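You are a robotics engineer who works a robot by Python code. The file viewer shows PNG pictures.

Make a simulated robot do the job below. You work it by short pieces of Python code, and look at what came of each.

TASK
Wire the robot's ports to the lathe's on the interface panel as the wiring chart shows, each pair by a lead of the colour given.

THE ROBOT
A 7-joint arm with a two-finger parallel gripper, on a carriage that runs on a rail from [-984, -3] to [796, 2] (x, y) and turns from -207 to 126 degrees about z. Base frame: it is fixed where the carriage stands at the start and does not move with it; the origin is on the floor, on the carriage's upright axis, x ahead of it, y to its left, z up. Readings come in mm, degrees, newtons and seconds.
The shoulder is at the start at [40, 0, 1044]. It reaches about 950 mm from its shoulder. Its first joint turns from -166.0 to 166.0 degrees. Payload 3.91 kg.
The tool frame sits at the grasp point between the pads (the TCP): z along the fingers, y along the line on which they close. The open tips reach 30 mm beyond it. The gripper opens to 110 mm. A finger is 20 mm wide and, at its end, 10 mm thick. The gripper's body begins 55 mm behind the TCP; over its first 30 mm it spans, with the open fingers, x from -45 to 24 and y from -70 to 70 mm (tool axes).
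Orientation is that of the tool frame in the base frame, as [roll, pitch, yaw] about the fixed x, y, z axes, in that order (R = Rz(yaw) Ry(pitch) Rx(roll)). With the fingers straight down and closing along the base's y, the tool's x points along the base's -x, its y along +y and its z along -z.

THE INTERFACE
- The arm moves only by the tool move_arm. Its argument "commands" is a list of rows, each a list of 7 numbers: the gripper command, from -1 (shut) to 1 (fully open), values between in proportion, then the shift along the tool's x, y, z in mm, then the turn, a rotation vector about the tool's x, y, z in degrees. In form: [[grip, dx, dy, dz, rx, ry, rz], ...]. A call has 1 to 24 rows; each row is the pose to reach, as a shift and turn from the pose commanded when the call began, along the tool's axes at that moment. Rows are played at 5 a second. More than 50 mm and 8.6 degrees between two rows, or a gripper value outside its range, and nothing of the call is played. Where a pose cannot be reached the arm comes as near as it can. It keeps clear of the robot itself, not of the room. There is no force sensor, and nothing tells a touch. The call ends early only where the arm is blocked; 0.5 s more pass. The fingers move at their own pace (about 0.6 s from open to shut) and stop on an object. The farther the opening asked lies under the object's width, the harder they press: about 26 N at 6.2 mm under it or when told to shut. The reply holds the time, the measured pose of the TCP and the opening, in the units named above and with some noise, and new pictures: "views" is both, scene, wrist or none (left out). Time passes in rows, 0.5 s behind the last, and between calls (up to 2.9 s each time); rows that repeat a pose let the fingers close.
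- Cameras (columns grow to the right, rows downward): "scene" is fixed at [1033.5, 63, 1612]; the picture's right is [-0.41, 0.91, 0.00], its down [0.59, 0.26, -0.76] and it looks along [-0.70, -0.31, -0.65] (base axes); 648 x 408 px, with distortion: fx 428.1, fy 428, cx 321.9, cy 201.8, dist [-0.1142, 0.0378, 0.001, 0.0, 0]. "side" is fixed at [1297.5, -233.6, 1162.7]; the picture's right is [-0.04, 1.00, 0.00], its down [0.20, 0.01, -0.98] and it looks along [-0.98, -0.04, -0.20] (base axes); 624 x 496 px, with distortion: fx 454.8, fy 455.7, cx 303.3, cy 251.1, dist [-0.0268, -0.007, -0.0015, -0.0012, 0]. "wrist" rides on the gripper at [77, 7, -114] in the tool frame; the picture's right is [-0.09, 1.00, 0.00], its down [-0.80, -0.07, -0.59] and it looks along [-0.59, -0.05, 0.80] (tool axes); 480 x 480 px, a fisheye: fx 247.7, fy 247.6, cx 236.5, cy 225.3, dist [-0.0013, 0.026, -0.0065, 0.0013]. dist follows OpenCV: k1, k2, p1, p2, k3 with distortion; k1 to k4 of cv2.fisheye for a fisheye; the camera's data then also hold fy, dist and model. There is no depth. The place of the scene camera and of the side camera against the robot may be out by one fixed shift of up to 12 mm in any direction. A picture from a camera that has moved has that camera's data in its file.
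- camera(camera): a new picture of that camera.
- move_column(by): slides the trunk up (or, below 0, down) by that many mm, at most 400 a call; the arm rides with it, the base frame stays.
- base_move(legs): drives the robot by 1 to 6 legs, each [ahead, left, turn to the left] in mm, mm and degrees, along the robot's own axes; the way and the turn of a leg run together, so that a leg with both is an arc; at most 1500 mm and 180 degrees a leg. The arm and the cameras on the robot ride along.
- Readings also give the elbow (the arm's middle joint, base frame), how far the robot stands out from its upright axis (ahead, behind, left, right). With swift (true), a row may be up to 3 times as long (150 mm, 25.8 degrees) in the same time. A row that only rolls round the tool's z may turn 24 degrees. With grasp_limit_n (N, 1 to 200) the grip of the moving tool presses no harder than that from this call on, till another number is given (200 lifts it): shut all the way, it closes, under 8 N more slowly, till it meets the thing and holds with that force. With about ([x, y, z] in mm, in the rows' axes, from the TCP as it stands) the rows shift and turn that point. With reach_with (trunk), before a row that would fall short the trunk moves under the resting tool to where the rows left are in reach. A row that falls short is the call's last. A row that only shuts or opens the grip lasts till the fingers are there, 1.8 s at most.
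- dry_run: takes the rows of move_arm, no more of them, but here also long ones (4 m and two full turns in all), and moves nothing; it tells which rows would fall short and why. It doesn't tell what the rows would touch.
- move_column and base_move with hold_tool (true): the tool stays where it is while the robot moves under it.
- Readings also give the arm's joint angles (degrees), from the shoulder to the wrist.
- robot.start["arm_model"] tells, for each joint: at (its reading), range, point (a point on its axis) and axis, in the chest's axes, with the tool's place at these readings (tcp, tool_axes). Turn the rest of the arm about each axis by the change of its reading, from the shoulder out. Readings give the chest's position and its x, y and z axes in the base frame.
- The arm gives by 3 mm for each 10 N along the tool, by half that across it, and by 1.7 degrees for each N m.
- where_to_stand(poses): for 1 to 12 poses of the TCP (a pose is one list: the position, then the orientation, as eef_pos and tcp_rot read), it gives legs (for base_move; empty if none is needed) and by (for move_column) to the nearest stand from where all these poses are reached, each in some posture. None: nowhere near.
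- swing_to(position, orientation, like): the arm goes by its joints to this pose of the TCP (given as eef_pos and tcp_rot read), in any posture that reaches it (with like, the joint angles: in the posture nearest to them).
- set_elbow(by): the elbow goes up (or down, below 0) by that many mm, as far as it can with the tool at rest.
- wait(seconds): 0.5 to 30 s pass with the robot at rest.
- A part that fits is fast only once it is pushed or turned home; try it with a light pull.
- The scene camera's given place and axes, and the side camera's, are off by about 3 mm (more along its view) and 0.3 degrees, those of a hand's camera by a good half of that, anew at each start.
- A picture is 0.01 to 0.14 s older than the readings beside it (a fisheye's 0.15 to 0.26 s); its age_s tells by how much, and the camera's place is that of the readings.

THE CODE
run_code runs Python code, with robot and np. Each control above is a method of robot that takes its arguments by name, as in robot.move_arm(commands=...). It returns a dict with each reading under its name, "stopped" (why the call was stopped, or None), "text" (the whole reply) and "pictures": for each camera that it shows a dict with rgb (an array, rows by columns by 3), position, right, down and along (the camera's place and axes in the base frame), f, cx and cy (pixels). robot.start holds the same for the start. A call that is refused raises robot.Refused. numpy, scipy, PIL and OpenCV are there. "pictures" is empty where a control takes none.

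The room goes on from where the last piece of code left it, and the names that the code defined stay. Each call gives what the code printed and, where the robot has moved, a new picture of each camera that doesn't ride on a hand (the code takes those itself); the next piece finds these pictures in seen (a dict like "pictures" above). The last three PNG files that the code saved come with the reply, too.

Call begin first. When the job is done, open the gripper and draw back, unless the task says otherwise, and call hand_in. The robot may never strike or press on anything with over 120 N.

Request:
begin()

```text
The code runs in /workdir/runs/start0.
t: 0.0
eef_pos: [413.0, 204.2, 1139.6]
tcp_rot: [-180.0, 0.1, -180.0]
finger_gap: 110.1
joint angles: [-22.4, 5.1, 6.8, 102.8, -0.6, 72.1, 29.4]
elbow: [102.9, 32.3, 1422.1]
trunk travel left (down, up): [-489.0, 101.0]
robot x, y, heading: [1.4, 4.5, 0.4]
stands out: [1007.0, 1194.0, 275.0, 209.0]
chest position: [1.1, 0.5, 1043.1]
chest axes: [[1.0, 0.0, 0.0], [0.0, 1.0, 0.0], [0.0, 0.0, 1.0]]
at 0 s; pictures: scene, side
```

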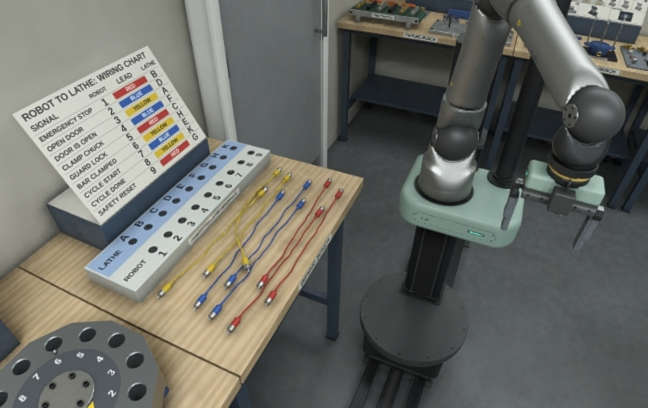

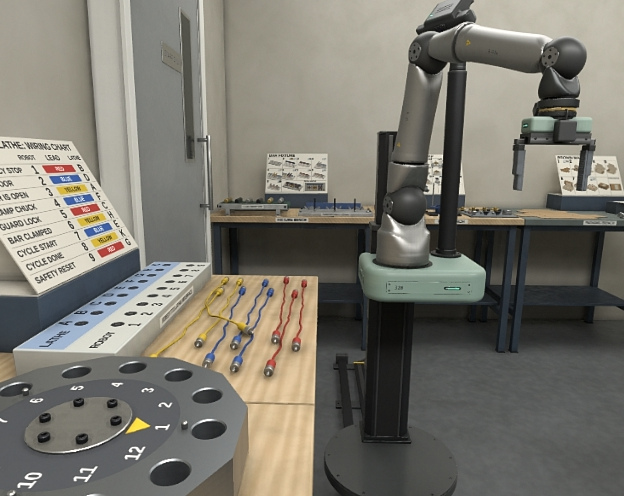

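```python
import numpy as np, cv2
from PIL import Image
print(robot.start.keys())
print(robot.start['arm_model'])
print(robot.start['text'])
for k,p in robot.start['pictures'].items():
    print(k,{a:b for a,b in p.items() if a!='rgb'})
im=robot.start['pictures']['scene']['rgb']
Image.fromarray(im[30:350,0:380]).resize((1520,1280),Image.LANCZOS).save('a.png')
im=robot.start['pictures']['side']['rgb']
Image.fromarray(im[120:400,0:330]).resize((1320,1120),Image.LANCZOS).save('b.png')
r=robot.camera(camera='wrist')
print({a:b for a,b in r['pictures']['wrist'].items() if a!='rgb'})
Image.fromarray(r['pictures']['wrist']['rgb']).resize((960,960),Image.LANCZOS).save('c.png')
```

```text
dict_keys(['stopped', 'text', 't', 'eef_pos', 'tcp_rot', 'finger_gap', 'joint angles', 'elbow', 'trunk travel left (down, up)', 'robot x, y, heading', 'stands out', 'chest position', 'chest axes', 'pictures', 'arm_model'])
{'at': [-22.38, 5.13, 6.82, 102.8, -0.64, 72.11, 29.38], 'range': [[-164.0, 164.0], [-84.0, 118.0], [-147.0, 147.0], [2.0, 147.0], [-164.0, 164.0], [-115.0, 115.0], [-172.0, 172.0]], 'point': [[40.0, 0.0, -160.0], [40.0, 0.0, 0.0], [49.4, 3.9, 113.5], [104.3, 31.3, 375.1], [210.1, 90.4, 375.7], [413.1, 204.7, 300.5], [413.1, 204.7, 230.5]], 'axis': [[0.0, 0.0, -1.0], [-0.3808, 0.9247, 0.0], [0.0826, 0.034, 0.996], [-0.4875, 0.873, 0.0106], [0.8293, 0.4668, -0.3072], [-0.4905, 0.8714, 0.0], [0.0, 0.0, -1.0]], 'slides': [False, False, False, False, False, False, False], 'tcp': [413.1, 204.7, 95.5], 'tool_axes': [[-1.0, 0.0, 0.0], [0.0, 1.0, 0.0], [0.0, 0.0, -1.0]]}
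t: 0.0
eef_pos: [413.0, 204.2, 1139.6]
tcp_rot: [-180.0, 0.1, -180.0]
finger_gap: 110.1
joint angles: [-22.4, 5.1, 6.8, 102.8, -0.6, 72.1, 29.4]
elbow: [102.9, 32.3, 1422.1]
trunk travel left (down, up): [-489.0, 101.0]
robot x, y, heading: [1.4, 4.5, 0.4]
stands out: [1007.0, 1194.0, 275.0, 209.0]
chest position: [1.1, 0.5, 1043.1]
chest axes: [[1.0, 0.0, 0.0], [0.0, 1.0, 0.0], [0.0, 0.0, 1.0]]
scene {'position': array([1033.5,   63. , 1612. ]), 'right': array([-0.4082,  0.9129,  0.    ]), 'down': array([ 0.5917,  0.2645, -0.7616]), 'along': array([-0.6952, -0.3108, -0.6481]), 'f': 428.1, 'cx': 321.9, 'cy': 201.8, 'fy': 428.0, 'dist': array([-0.1142,  0.0378,  0.001 ,  0.    ,  0.    ]), 'model': 'radial', 'age_s': 0.078}
wrist {'position': array([ 335.7,  212.3, 1254.1]), 'right': array([0.0876, 0.9961, 0.0015]), 'down': array([ 0.8024, -0.0714,  0.5926]), 'along': array([ 0.5904, -0.0507, -0.8055]), 'f': 247.7, 'cx': 236.5, 'cy': 225.3, 'fy': 247.6, 'dist': array([-0.0013,  0.026 , -0.0065,  0.0013]), 'model': 'fisheye', 'age_s': 0.222}
side {'position': array([1297.5, -233.6, 1162.7]), 'right': array([-0.0393,  0.9992,  0.    ]), 'down': array([ 0.1967,  0.0077, -0.9804]), 'along': array([-0.9797, -0.0385, -0.1969]), 'f': 454.8, 'cx': 303.3, 'cy': 251.1, 'fy': 455.7, 'dist': array([-0.0268, -0.007 , -0.0015, -0.0012,  0.    ]), 'model': 'radial', 'age_s': 0.105}
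{'position': array([ 335.7,  212.3, 1254.1]), 'right': array([0.0876, 0.9961, 0.0015]), 'down': array([ 0.8024, -0.0714,  0.5926]), 'along': array([ 0.5904, -0.0507, -0.8055]), 'f': 247.7, 'cx': 236.5, 'cy': 225.3, 'fy': 247.6, 'dist': array([-0.0013,  0.026 , -0.0065,  0.0013]), 'model': 'fisheye', 'age_s': 0.222}
at 0 s; pictures: a.png, b.png, c.png
```

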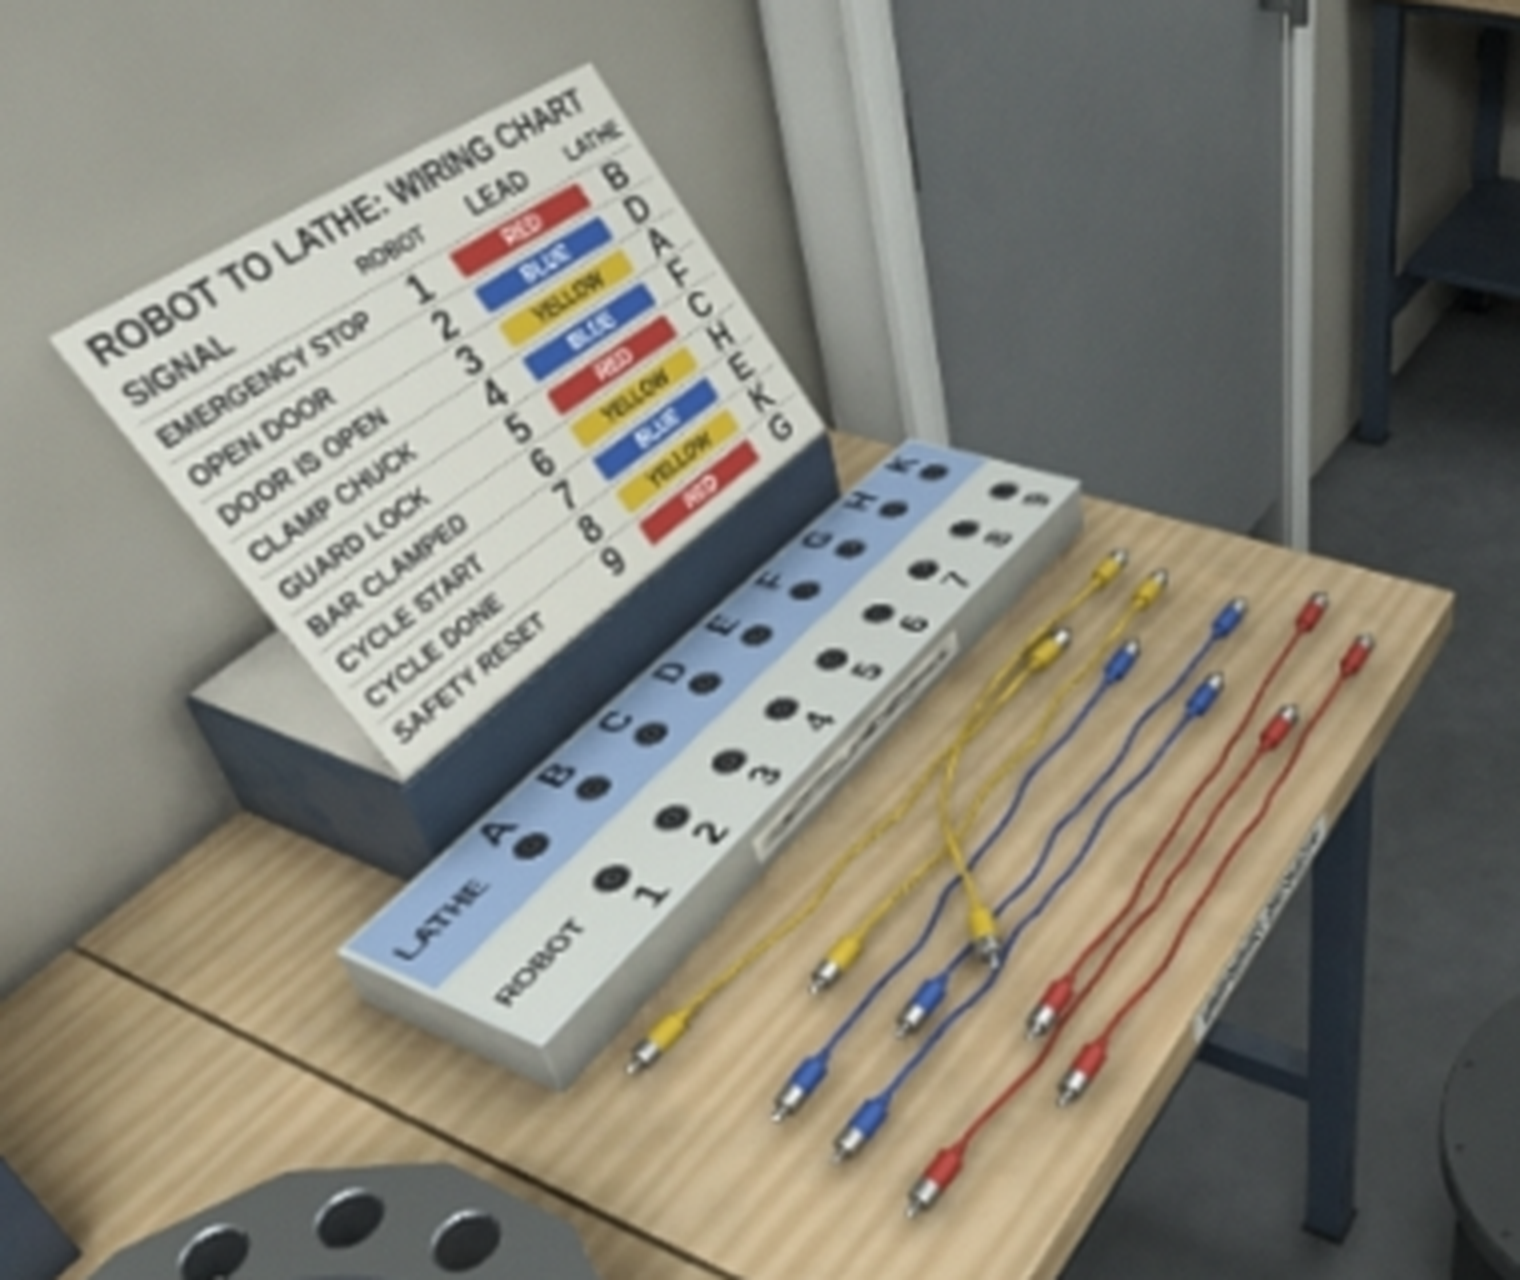

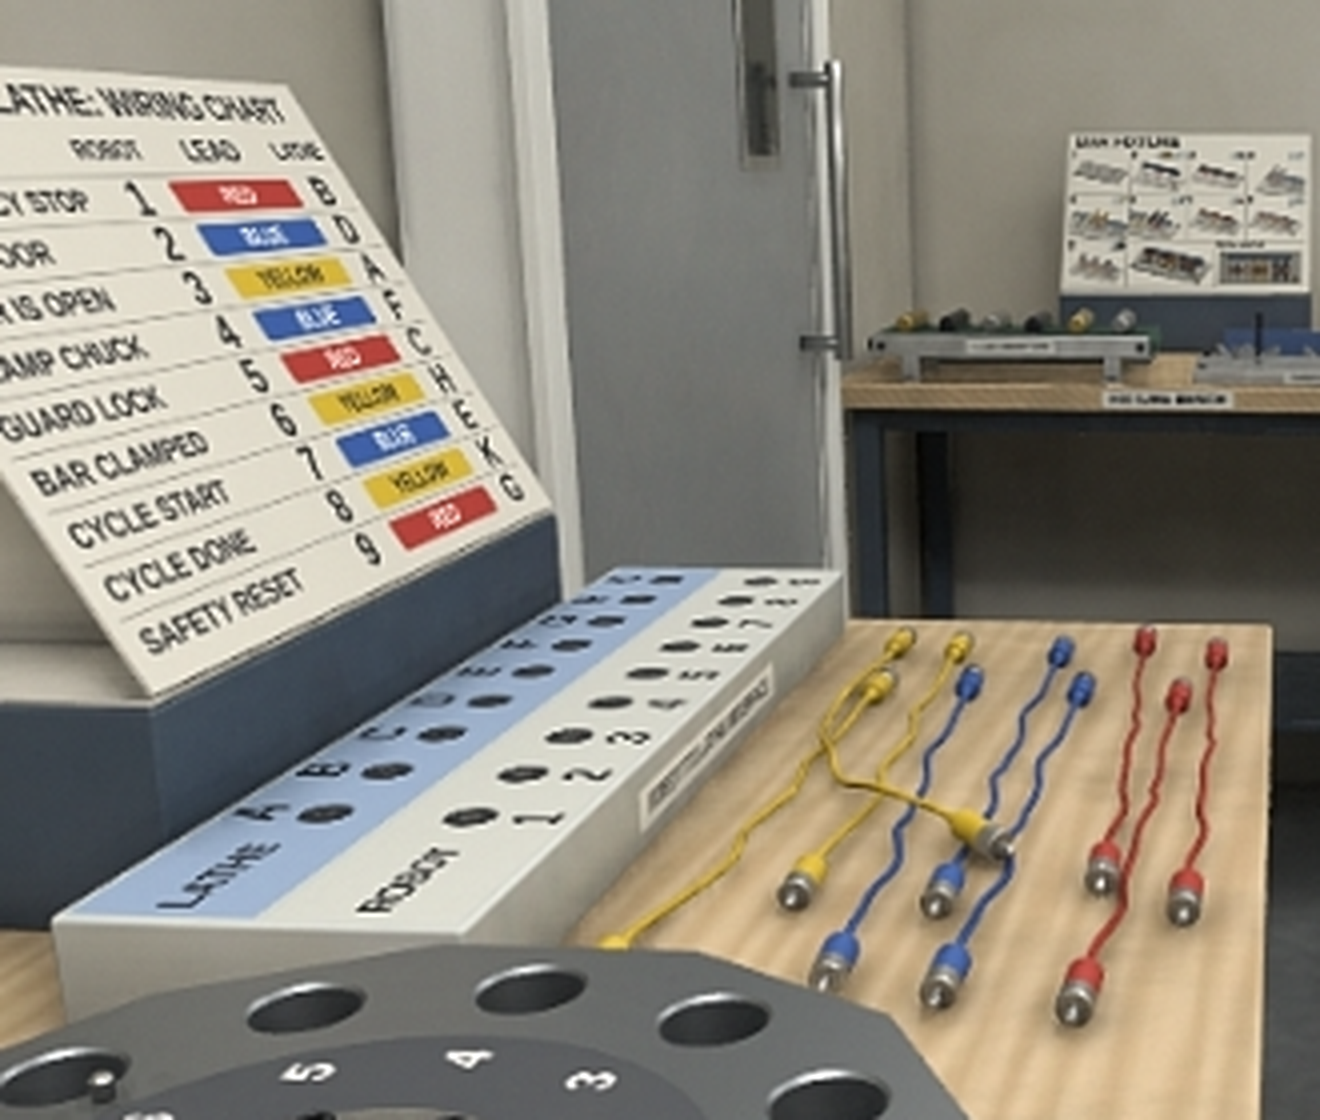

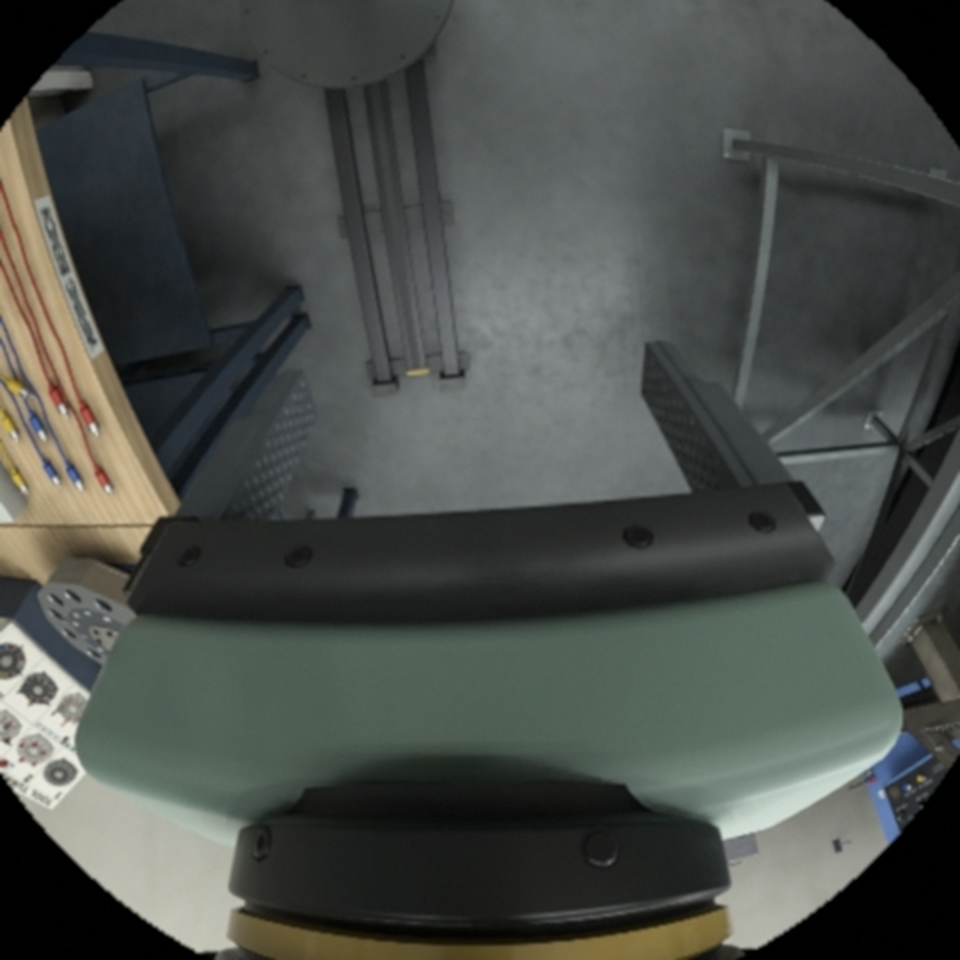

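```python
from scipy.spatial.transform import Rotation as Rot
from scipy.optimize import least_squares
np.set_printoptions(precision=2,suppress=True,linewidth=160)
def Kof(p): return np.array([[p['f'],0,p['cx']],[0,p['fy'],p['cy']],[0,0,1.]])
def Rc(p): return np.array([p['right'],p['down'],p['along']]).T
def ray(p,uv):
    uv=np.array(uv,float).reshape(-1,1,2)
    if p['model']=='fisheye': n=cv2.fisheye.undistortPoints(uv,Kof(p),np.array(p['dist'],float))
    else: n=cv2.undistortPoints(uv,Kof(p),np.array(p['dist'],float))
    n=n.reshape(-1,2); d=np.c_[n,np.ones(len(n))]@Rc(p).T
    d/=np.linalg.norm(d,axis=1)[:,None]
    return d[0] if len(d)==1 else d
def proj(p,X):
    X=np.array(X,float).reshape(-1,3); c=(X-p['position'])@Rc(p)
    if p['model']=='fisheye':
        r=np.hypot(c[:,0],c[:,1]); th=np.arctan2(r,c[:,2]); k=p['dist']
        td=th*(1+k[0]*th**2+k[1]*th**4+k[2]*th**6+k[3]*th**8)
        uv=np.c_[p['f']*td*c[:,0]/np.maximum(r,1e-9)+p['cx'],p['fy']*td*c[:,1]/np.maximum(r,1e-9)+p['cy']]
    else:
        uv=cv2.projectPoints(c.reshape(-1,1,3),np.zeros(3),np.zeros(3),Kof(p),np.array(p['dist'],float))[0].reshape(-1,2)
    return uv[0] if len(uv)==1 else uv
def onz(p,uv,z):
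    d=ray(p,uv)
    if d.ndim==1: return p['position']+d*(z-p['position'][2])/d[2]
    return p['position']+d*((z-p['position'][2])/d[:,2])[:,None]
def tri(obs):
    A=np.zeros((3,3));b=np.zeros(3)
    for p,uv in obs:
        d=ray(p,uv);M=np.eye(3)-np.outer(d,d);A+=M;b+=M@p['position']
    X=np.linalg.solve(A,b)
    return X,[round(float(np.linalg.norm(proj(p,X)-np.array(uv))),2) for p,uv in obs]
S0=robot.start['pictures']['scene'];D0=robot.start['pictures']['side']
sa=lambda u,v:((u+.5)/4-.5,(v+.5)/4-.5+30)
sb=lambda u,v:((u+.5)/4-.5,(v+.5)/4-.5+120)
pts={'1':((611,879),(470,818)),'2':((671,818),(522,774)),'5':((831,659),(647,673)),'9':((1003,490),(761,581)),'A':((530,846),(325,813)),'K':((933,471),(667,579)),
'pan_fl':((340,953),(55,918)),'pan_fr':((549,1045),(465,935)),'pan_br':((1080,481),(843,572)),'tabcorner':((1453,594),(1272,626)),
'chart_bl':((404,783),(153,700)),'chart_br':((829,428),(555,510)),'chart_tr':((591,63),(287,85)),
'redtipA':((912,1212),(1073,1015)),'redtipB':((1063,1100),(1184,915)),'redbodyA':((943,1167),(1081,975)),'redfar':((1355,657),(1216,657))}
for k,(a,b) in pts.items(): print(k,*tri([(S0,sa(*a)),(D0,sb(*b))]))
```

```text
1 [ 575.4  -579.82  886.87] [0.5, 0.77]
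2 [ 519.87 -580.11  887.35] [0.56, 0.81]
5 [ 353.24 -579.99  887.61] [0.54, 0.73]
9 [ 131.25 -580.32  887.54] [0.52, 0.65]
A [ 575.77 -643.37  887.89] [0.57, 0.88]
K [ 131.21 -643.82  888.21] [0.53, 0.68]
pan_fl [ 688.47 -687.2   886.78] [0.94, 1.56]
pan_fr [ 683.65 -533.05  882.05] [0.88, 1.37]
pan_br [  94.38 -534.08  885.74] [0.53, 0.66]
tabcorner [  56.9  -240.95  841.37] [0.39, 0.46]
chart_bl [ 604.87 -694.05  945.81] [0.98, 1.49]
chart_br [ 181.93 -695.08  943.92] [0.77, 0.98]
chart_tr [ 189.   -839.99 1206.5 ] [1.12, 1.38]
redtipA [ 671.06 -310.68  849.86] [0.25, 0.4]
redtipB [ 577.94 -274.47  850.18] [0.17, 0.27]
redbodyA [ 642.1  -310.41  852.02] [0.51, 0.74]
redfar [ 162.57 -276.4   847.76] [0.37, 0.45]
at 0 s; pictures: none, as the robot has not moved
```

```python
def R_of(rpy): return Rot.from_euler('xyz',rpy,degrees=True).as_matrix()
def rpy_of(R): return Rot.from_matrix(R).as_euler('xyz',degrees=True)
def unit(v): v=np.array(v,float); return v/np.linalg.norm(v)
def R_zx(z,x):
    z=unit(z); x=np.array(x,float); x=unit(x-z*(x@z)); return np.array([x,np.cross(z,x),z]).T
def R_grasp(yaw,a=45):
    # plug tip direction yaw; tool leans by a from vertical, camera on the upper (tip) side
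    d=np.array([np.cos(np.radians(yaw)),np.sin(np.radians(yaw)),0]); a=np.radians(a)
    return R_zx(d*np.sin(a)+np.array([0,0,-np.cos(a)]),d*np.cos(a)+np.array([0,0,np.sin(a)]))
def R_ins(yaw=-90,al=45):
    # fingers point toward yaw, lean al from vertical, camera on the lower side
    d=np.array([np.cos(np.radians(yaw)),np.sin(np.radians(yaw)),0]); a=np.radians(al)
    return R_zx(d*np.sin(a)+np.array([0,0,-np.cos(a)]),-d*np.cos(a)+np.array([0,0,-np.sin(a)]))
P=lambda p,R:[float(v) for v in list(p)+list(rpy_of(R))]
poses=[P([630,-310,872],R_grasp(0)),P([630,-500,872],R_grasp(0)),P([180,-276,872],R_grasp(180)),P([180,-480,872],R_grasp(180)),
P([575,-570,935],R_ins()),P([575,-633,935],R_ins()),P([131,-570,935],R_ins()),P([131,-633,935],R_ins()),P([353,-570,935],R_ins())]
print(robot.where_to_stand(poses=poses)['text'])
AM=robot.start['arm_model']
def fk(q,chest):
    T=np.eye(4);pts=[]
    for i in range(7):
        ax=np.array(AM['axis'][i]);pt=np.array(AM['point'][i])
        pts.append(T[:3,:3]@pt+T[:3,3]+chest)
        R=Rot.from_rotvec(unit(ax)*np.radians(q[i]-AM['at'][i])).as_matrix()
        M=np.eye(4);M[:3,:3]=R;M[:3,3]=pt-R@pt;T=T@M
    return T[:3,:3]@np.array(AM['tcp'])+T[:3,3]+chest,T[:3,:3]@np.array(AM['tool_axes']).T,np.array(pts)
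lo=np.array(AM['range'])[:,0];hi=np.array(AM['range'])[:,1]
def ik(p,R,chest,q0,w=0.02):
    def f(q):
        a,b,_=fk(q,chest)
        return np.r_[a-p,Rot.from_matrix(R.T@b).as_rotvec()*200,w*(q-q0)]
    s=least_squares(f,np.clip(q0,lo+1,hi-1),bounds=(lo,hi))
    return s.x,np.linalg.norm(s.fun[:6])
for ch in ([310,0,1043],[310,0,1140]):
  for ps in poses:
    q,e=ik(np.array(ps[:3]),R_of(ps[3:]),np.array(ch),np.array([90,10,0,100,0,50,0.]))
    print(np.round(ps[:3]),np.round(q),round(e,1))
```

```text
legs: [[222.2, 0.6, 0.0]]
by: 0.0
[ 630. -310.  872.] [ 77.  29.  11. 138.  99.  36.  18.] 0.0
[ 630. -500.  872.] [ 87.  44.  15. 103.  61.  39.  53.] 0.0
[ 180. -276.  872.] [ 88.  26.  -7. 147. -86.  42. -11.] 3.5
[ 180. -480.  872.] [ 84.  40. -11. 111. -60.  45. -43.] 0.0
[ 575. -570.  935.] [ 32.  38. -39. 111.  20.  -2.  14.] 0.0
[ 575. -633.  935.] [ 41.  43. -34.  99.  13.   3.  19.] 0.0
[ 131. -570.  935.] [147.  38.  38. 111. -20.  -3. -13.] 0.0
[ 131. -633.  935.] [138.  43.  33.  99. -13.   2. -18.] 0.0
[ 353. -570.  935.] [ 89.  27.  -0. 122.   1. -13.  -0.] 0.0
[ 630. -310.  872.] [ 71.  46.   4. 134. 114.  42.  -2.] 0.0
[ 630. -500.  872.] [ 90.  57.  20. 100.  63.  31.  43.] 0.0
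[ 180. -276.  872.] [  95.   46.   -0.  144. -104.   46.   13.] 0.0
[ 180. -480.  872.] [ 81.  54. -15. 108. -62.  38. -33.] 0.0
[ 575. -570.  935.] [ 43.  47. -23. 110.  32. -15.   3.] 0.0
[ 575. -633.  935.] [ 46.  52. -27.  98.  24.  -7.  10.] 0.0
[ 131. -570.  935.] [135.  46.  22. 111. -31. -16.  -2.] 0.0
[ 131. -633.  935.] [133.  52.  26.  99. -24.  -8.  -9.] 0.0
[ 353. -570.  935.] [ 89.  40.  -0. 121.   0. -26.  -0.] 0.0
at 0 s; pictures: scene, side
```

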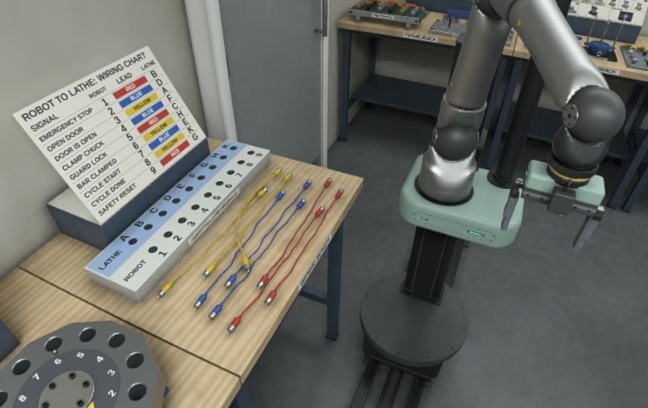

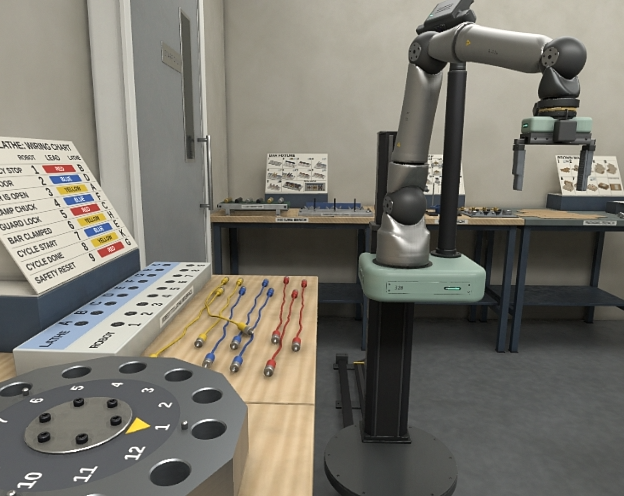

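```python
from scipy.spatial.transform import Slerp
class St: pass
st=St(); st.grip=1.0; st.last=robot.start; st.log=[]
def sync(r):
    st.p=np.array(r['eef_pos'],float); st.R=R_of(r['tcp_rot']); st.last=r
def meas(r=None):
    r=r or st.last
    return np.array(r['eef_pos'],float),R_of(r['tcp_rot'])
def g_of(mm): return float(np.clip(mm/55.-1,-1,1))
def brief(r):
    print('t',r['t'],'pos',r['eef_pos'],'rot',r['tcp_rot'],'gap',r['finger_gap'],'q',r['joint angles'],'chest',r['chest position'],'stop',r['stopped'])
def path(p0,R0,wps,step=40,astep=7.5):
    out=[]
    for w in wps:
        p1,R1=np.array(w[0],float),w[1]
        s=w[2] if len(w)>2 else step
        ang=np.degrees(Rot.from_matrix(R0.T@R1).magnitude())
        n=max(1,int(np.ceil(max(np.linalg.norm(p1-p0)/s,ang/astep)-1e-6)))
        sl=Slerp([0,1],Rot.from_matrix([R0,R1]))
        for i in range(1,n+1): out.append((p0+(p1-p0)*i/n,sl(i/n).as_matrix()))
        p0,R0=p1,R1
    return out
def rows_of(ps,grip):
    return [[float(grip)]+[float(v) for v in st.R.T@(p-st.p)]+[float(v) for v in Rot.from_matrix(st.R.T@R).as_rotvec(degrees=True)] for p,R in ps]
def go(wps,grip=None,step=40,astep=7.5,hold=0,views='none',quiet=False,**kw):
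    if grip is not None: st.grip=grip
    ps=path(st.p,st.R,wps,step,astep); ps+= [ps[-1]]*hold
    while ps:
        n=min(len(ps),22); ch,ps=ps[:n],ps[n:]
        r=robot.move_arm(commands=rows_of(ch,st.grip),views=views if not ps else 'none',**kw)
        st.last=r
        if r['stopped']:
            print('STOPPED',r['text']); sync(r); raise RuntimeError('stopped')
        st.p,st.R=ch[-1]
        e=np.linalg.norm(np.array(r['eef_pos'])-st.p)
        if e>8 or 'short' in r['text']:
            print('OFF',e,r['text']); sync(r); raise RuntimeError('off')
    if not quiet: brief(r)
    return r
def dry(wps):
    r=robot.dry_run(commands=rows_of([(np.array(w[0],float),w[1]) for w in wps],st.grip)); return r['text']
def snap(cam='wrist'):
    r=robot.camera(camera=cam); p=r['pictures'][cam]
    if 'eef_pos' in r: p['tp'],p['tR']=meas(r)
    else: p['tp'],p['tR']=meas()
    p['cp'],p['cR']=st.p.copy(),st.R.copy()
    return p
def save(p,name,box=None,s=2):
    im=p['rgb'] if isinstance(p,dict) else p
    if box: im=im[box[1]:box[3],box[0]:box[2]]
    Image.fromarray(im).resize((int(im.shape[1]*s),int(im.shape[0]*s)),Image.BICUBIC).save(name)
r=robot.move_column(by=80); sync(r); brief(r)
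Rd=lambda yaw:R_grasp(yaw,0)   # fingers down, camera toward yaw
wps=[([430,-50,1200],Rd(160)),([280,-300,1200],Rd(120)),([40,-400,1200],Rd(90))]
print(dry(wps))
```

```text
t 1.5 pos [413.3, 205.4, 1218.2] rot [-180.0, 0.1, -180.0] gap 110.1 q [-22.5, 5.1, 6.7, 102.9, -0.6, 72.0, 29.4] chest [-0.5, -0.4, 1123.5] stop None
every row is in reach
at 2 s; pictures: scene, side
```

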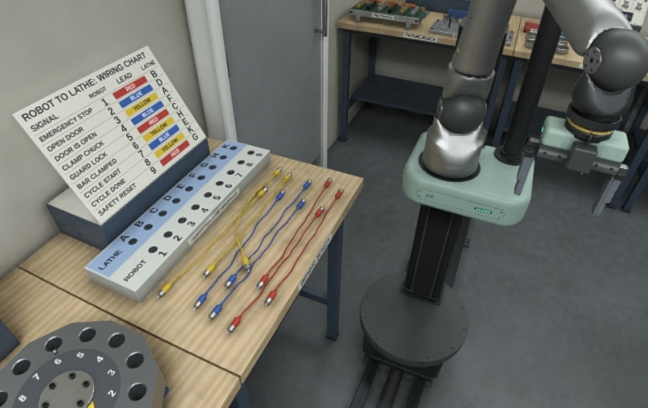

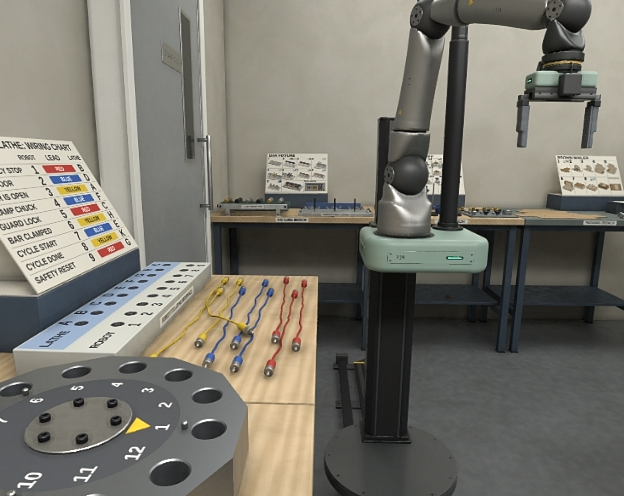

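```python
go(wps)
r=robot.base_move(legs=[[315,0,0]]); sync(r); print(r['text'])
p=snap(); save(p,'a.png')
```

```text
t 6.4 pos [40.2, -399.4, 1201.4] rot [-179.7, -0.2, 89.9] gap 110.1 q [39.2, 3.6, -53.0, 109.1, 2.9, 69.0, -3.0] chest [-0.3, -0.3, 1123.5] stop None
t: 8.3
eef_pos: [356.0, -399.8, 1200.4]
tcp_rot: [-179.6, -0.1, 89.9]
finger_gap: 110.1
joint angles: [39.1, 3.6, -52.9, 109.1, 2.7, 68.9, -2.9]
elbow: [374.5, -50.6, 1501.7]
trunk travel left (down, up): [-569.0, 21.0]
robot x, y, heading: [316.8, 4.2, 0.0]
stands out: [691.0, 1510.0, 220.0, 446.0]
chest position: [315.9, 1.3, 1124.0]
chest axes: [[1.0, -0.0015, -0.0011], [0.0015, 1.0, 0.0], [0.0011, 0.0, 1.0]]
at 8 s; pictures: scene, side, a.png
```

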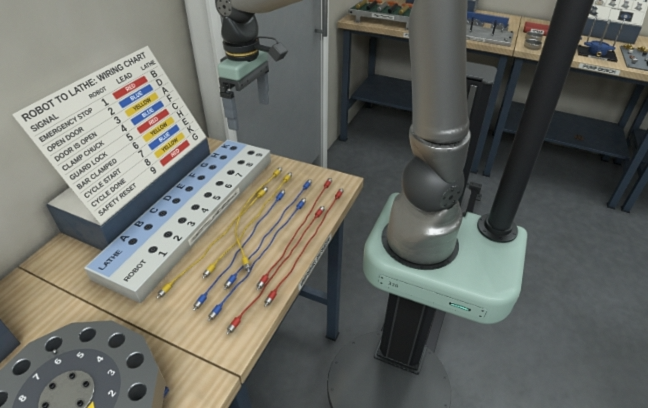

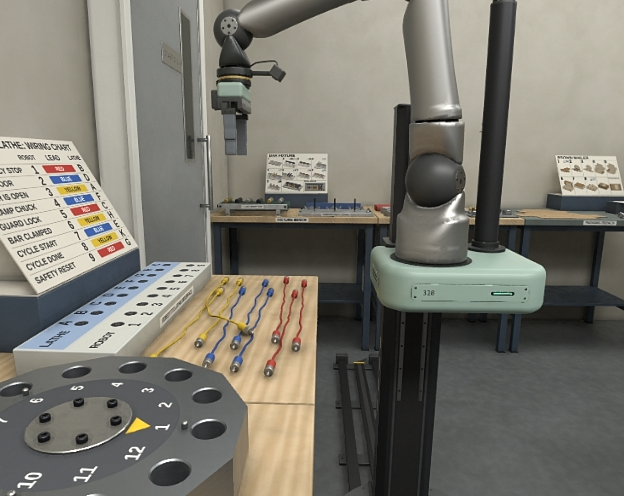

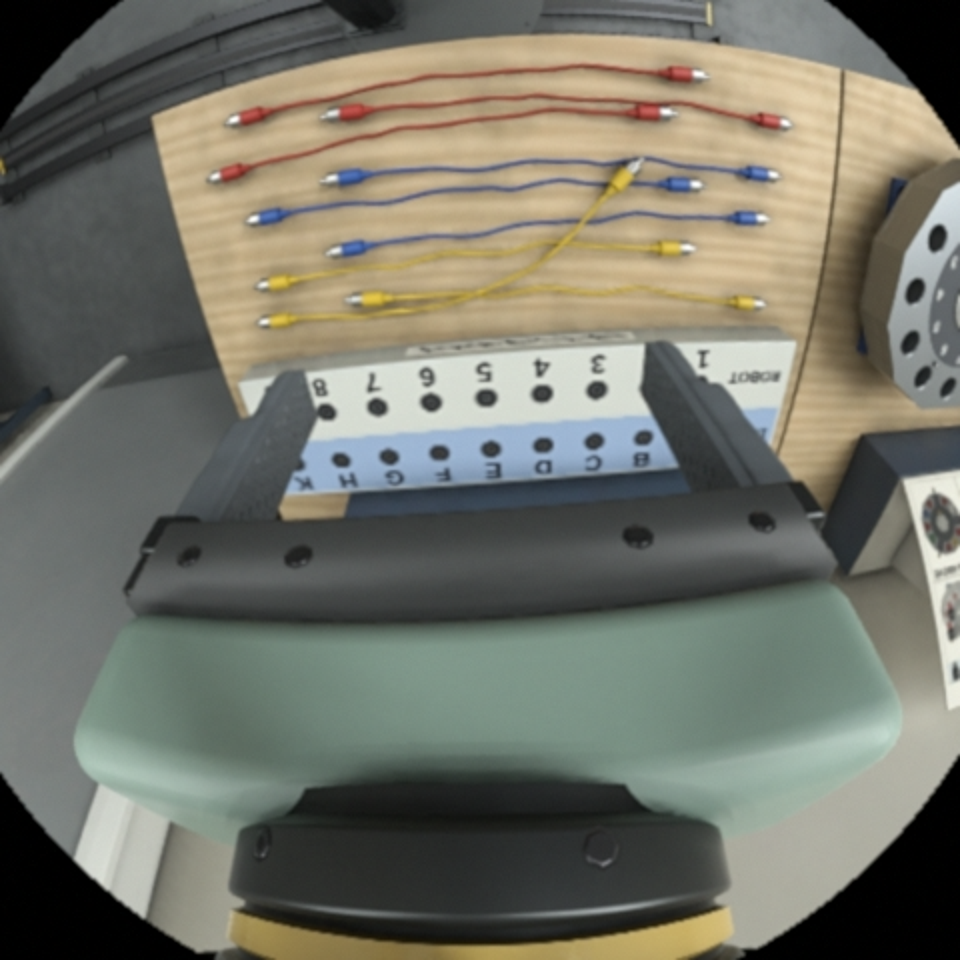

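```python
D=seen['side']
im=cv2.resize(D['rgb'][0:180,180:320],None,fx=7,fy=7,interpolation=cv2.INTER_CUBIC)
tp,tR=meas()
for x in range(-60,141,20):
    for z in range(-200,41,20):
        uv=proj(D,tp+tR@np.array([x,0,z])); u=((uv-[180,0]+.5)*7-.5).astype(int)
        cv2.circle(im,tuple(u),3,(255,0,0) if (x==0 or z==0) else (0,255,0),-1)
Image.fromarray(im).save('a.png')
cal=[]
for pos,R in [([355,-500,1050],Rd(90)),([500,-520,1020],Rd(90)),([210,-520,1020],Rd(90))]:
    go([(pos,R)],hold=2); cal.append(snap())
Image.fromarray(np.hstack([c['rgb'] for c in cal])).save('b.png')
save(cal[1],'c.png')
```

```text
t 9.8 pos [354.2, -499.3, 1050.9] rot [-179.9, 0.2, 89.9] gap 110.1 q [56.8, 31.7, -44.0, 103.5, 26.3, 55.4, -21.7] chest [317.1, 1.2, 1123.5] stop None
t 11.1 pos [499.8, -521.2, 1020.9] rot [-179.8, 0.2, 89.9] gap 110.1 q [46.3, 38.7, -39.7, 96.4, 28.8, 55.5, -6.3] chest [317.0, 1.0, 1123.5] stop None
t 13.2 pos [209.7, -521.0, 1020.4] rot [180.0, -0.2, 89.9] gap 110.1 q [76.7, 39.5, -41.1, 95.9, 30.3, 56.3, -38.6] chest [317.3, 1.1, 1123.7] stop None
at 13 s; pictures: scene, side, a.png, b.png, c.png
```

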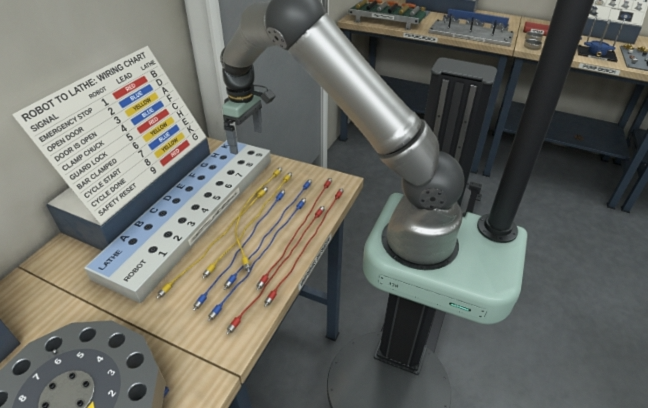

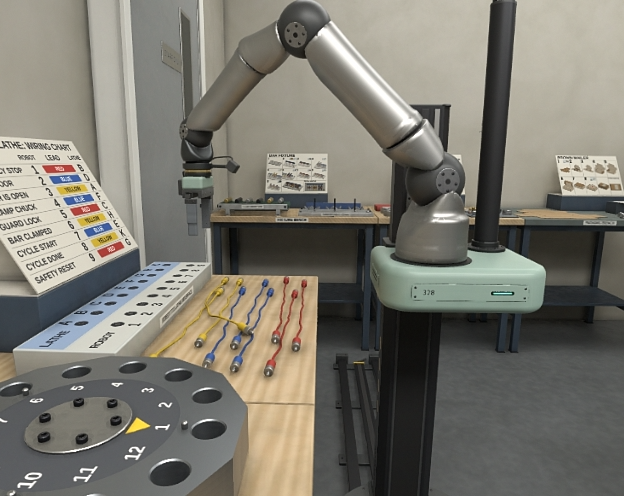

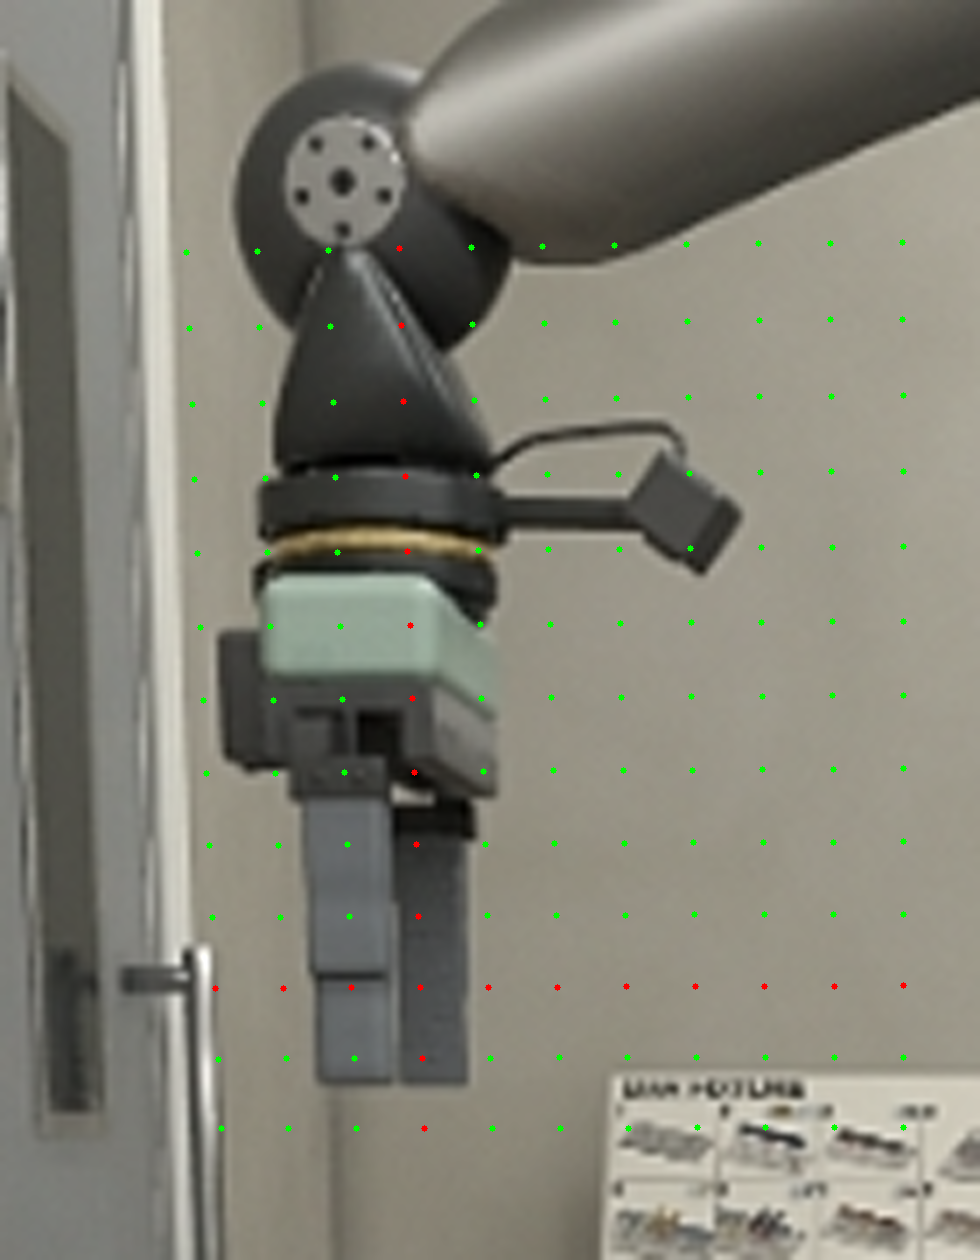

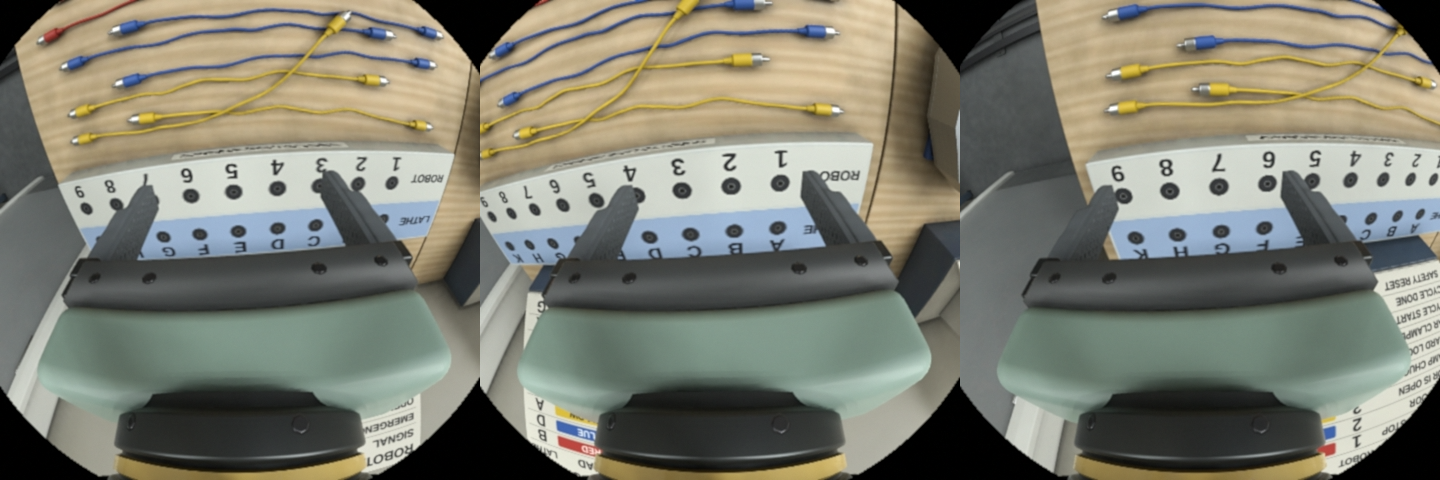

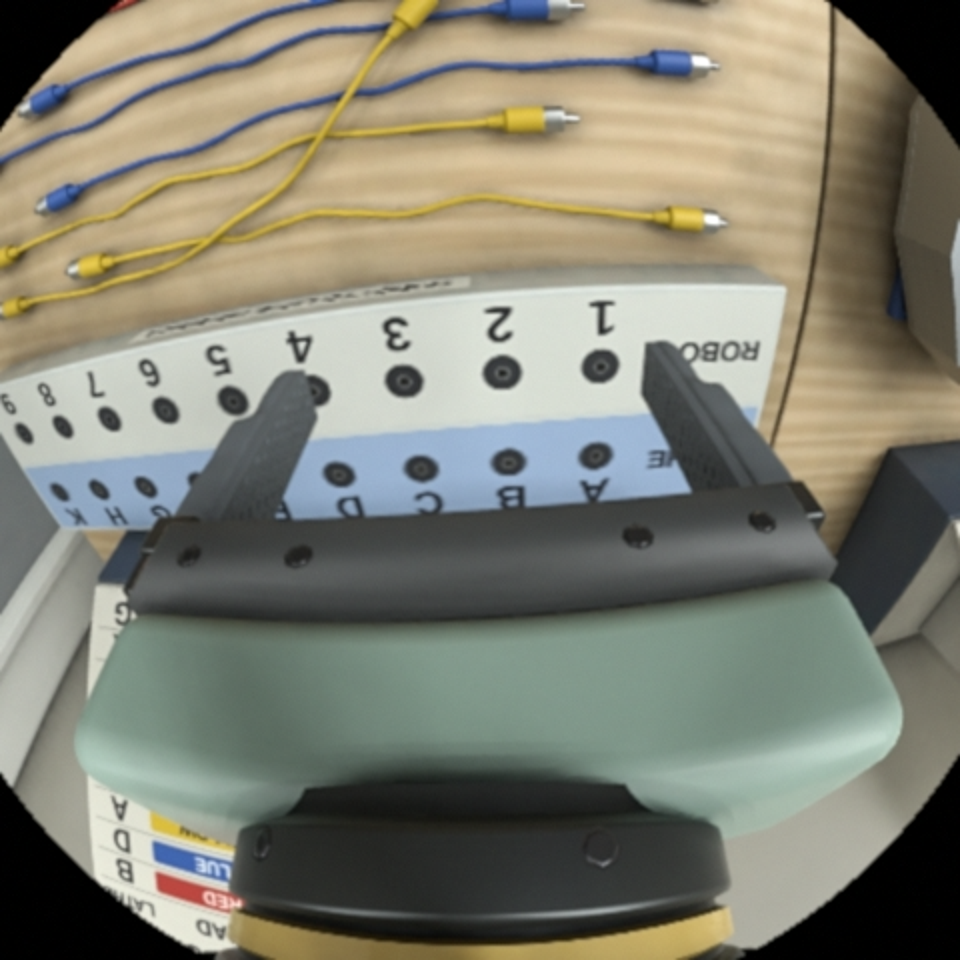

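```python
for pos,R in [([240,-560,1000],R_ins(-90,25)),([355,-560,970],R_ins()),([500,-560,970],R_ins())]:
    go([(pos,R)],hold=2); cal.append(snap())
go([([480,-500,1030],Rd(90)),([480,-540,1000],R_grasp(0,30))],hold=2); cal.append(snap())
go([([530,-590,945],R_grasp(0,45))],hold=2); cal.append(snap())
go([([380,-590,945],R_grasp(0,45))],hold=2); cal.append(snap())
Image.fromarray(np.vstack([np.hstack([c['rgb'] for c in cal[3:6]]),np.hstack([c['rgb'] for c in cal[6:9]])])).save('b.png')
save(cal[7],'c.png',(100,0,400,270),4)
```

```text
t 14.5 pos [238.3, -560.6, 1000.4] rot [179.9, 24.8, 89.9] gap 110.1 q [83.1, 32.9, -26.3, 108.4, 51.4, 24.9, -56.9] chest [317.3, 1.0, 1123.7] stop None
t 16.3 pos [353.3, -561.0, 971.7] rot [180.0, 45.0, 89.9] gap 110.1 q [59.8, 37.5, -36.1, 123.7, 145.7, 26.6, -133.3] chest [316.1, 0.9, 1125.4] stop None
t 17.9 pos [498.6, -559.6, 972.0] rot [179.8, 44.8, 89.8] gap 110.1 q [32.7, 44.8, -47.5, 119.1, 148.1, 18.1, -114.0] chest [315.8, 0.9, 1125.0] stop None
t 22.5 pos [478.2, -540.2, 1002.4] rot [179.8, -29.9, 0.1] gap 110.1 q [131.8, 62.1, 70.5, 97.6, 143.9, -50.0, -58.2] chest [315.8, 0.8, 1124.9] stop None
t 23.6 pos [529.8, -589.5, 946.2] rot [-179.7, -45.2, -0.4] gap 110.1 q [127.2, 81.3, 74.6, 86.0, 141.7, -47.7, -64.5] chest [315.4, 1.7, 1126.8] stop None
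STOPPED t: 25.5
eef_pos: [519.4, -590.4, 946.0]
tcp_rot: [-179.9, -45.1, 0.1]
finger_gap: 110.1
joint angles: [129.7, 88.9, 87.7, 86.1, 126.8, -57.6, -55.1]
elbow: [144.5, -316.3, 1103.2]
joints allow a turn about the tool's z of: [250.0, -120.0]
trunk travel left (down, up): [-543.0, 47.0]
robot x, y, heading: [317.0, 4.2, 0.0]
stands out: [691.0, 1511.0, 220.0, 661.0]
chest position: [316.7, 0.9, 1098.4]
chest axes: [[1.0, -0.0016, 0.0007], [0.0016, 1.0, -0.0002], [-0.0007, 0.0002, 1.0]]
stopped in row 2: the arm was blocked (arm near the robot's body); the commanded pose is now the measured one
Traceback (most recent call last):
  File "code7", line 6, in <module>
    go([([380,-590,945],R_grasp(0,45))],hold=2); cal.append(snap())
    ~~^^^^^^^^^^^^^^^^^^^^^^^^^^^^^^^^^^^^^^^^^
  File "code4", line 34, in go
    print('STOPPED',r['text']); sync(r); raise RuntimeError('stopped')
                                         ^^^^^^^^^^^^^^^^^^^^^^^^^^^^^
RuntimeError: stopped
at 26 s; pictures: scene, side
```

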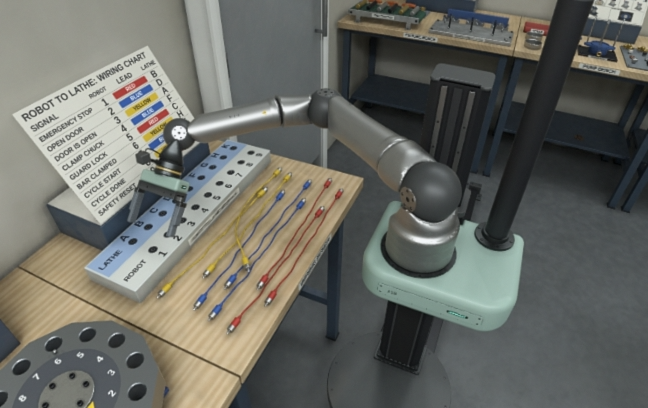

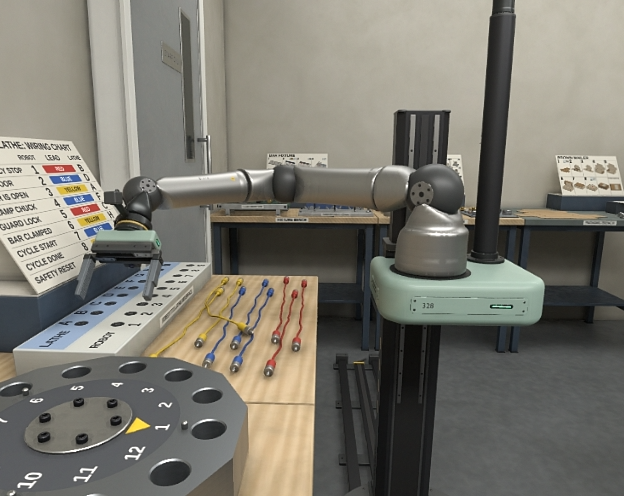

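```python
Image.fromarray(np.vstack([np.hstack([c['rgb'] for c in cal[3:6]]),np.hstack([c['rgb'] for c in cal[6:8]+cal[7:8]])])).save('b.png')
save(cal[7],'c.png',(100,0,400,270),4)
go([([540,-520,1060],R_grasp(0,45))])
def chest(): return np.array(st.last['chest position'],float)
def swing(p,R,q0):
    q,e=ik(np.array(p,float),R,chest(),np.array(q0,float))
    print('ik',np.round(q),round(e,1))
    r=robot.swing_to(position=[float(v) for v in p],orientation=[float(v) for v in rpy_of(R)],like=[float(v) for v in q])
    st.last=r
    if r['stopped']: print(r['text']); sync(r); raise RuntimeError('stopped')
    st.p=np.array(p,float); st.R=R; brief(r); return r
qa=np.array(st.last['joint angles'])
for q0 in ([80,30,0,110,60,40,40],[80,30,0,110,-120,-40,-140]):
    qb,e=ik(np.array([520,-450,1080.]),R_grasp(0,45),chest(),np.array(q0,float)); print(qb,e)
    for s in np.linspace(0,1,7):
        a,b,pts=fk(qa+(qb-qa)*s,chest()); print(np.round(a),np.round(b[:,2],2),np.round(pts[5]))
```

```text
STOPPED t: 26.9
eef_pos: [529.1, -566.3, 984.7]
tcp_rot: [-180.0, -45.2, 0.2]
finger_gap: 110.1
joint angles: [131.7, 85.3, 89.6, 91.8, 127.9, -56.8, -50.5]
elbow: [132.6, -305.2, 1130.3]
joints allow a turn about the tool's z of: [240.0, -130.0]
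trunk travel left (down, up): [-543.0, 47.0]
robot x, y, heading: [317.1, 4.2, 0.0]
stands out: [690.0, 1511.0, 221.0, 637.0]
chest position: [316.1, 1.3, 1098.2]
chest axes: [[1.0, -0.0015, 0.0], [0.0015, 1.0, -0.0007], [0.0, 0.0007, 1.0]]
stopped in row 3: the arm was blocked (arm near the robot's body); the commanded pose is now the measured one
Traceback (most recent call last):
  File "code8", line 4, in <module>
    go([([540,-520,1060],R_grasp(0,45))])
    ~~^^^^^^^^^^^^^^^^^^^^^^^^^^^^^^^^^^^
  File "code4", line 34, in go
    print('STOPPED',r['text']); sync(r); raise RuntimeError('stopped')
                                         ^^^^^^^^^^^^^^^^^^^^^^^^^^^^^
RuntimeError: stopped
at 27 s; pictures: scene, side, b.png, c.png
```

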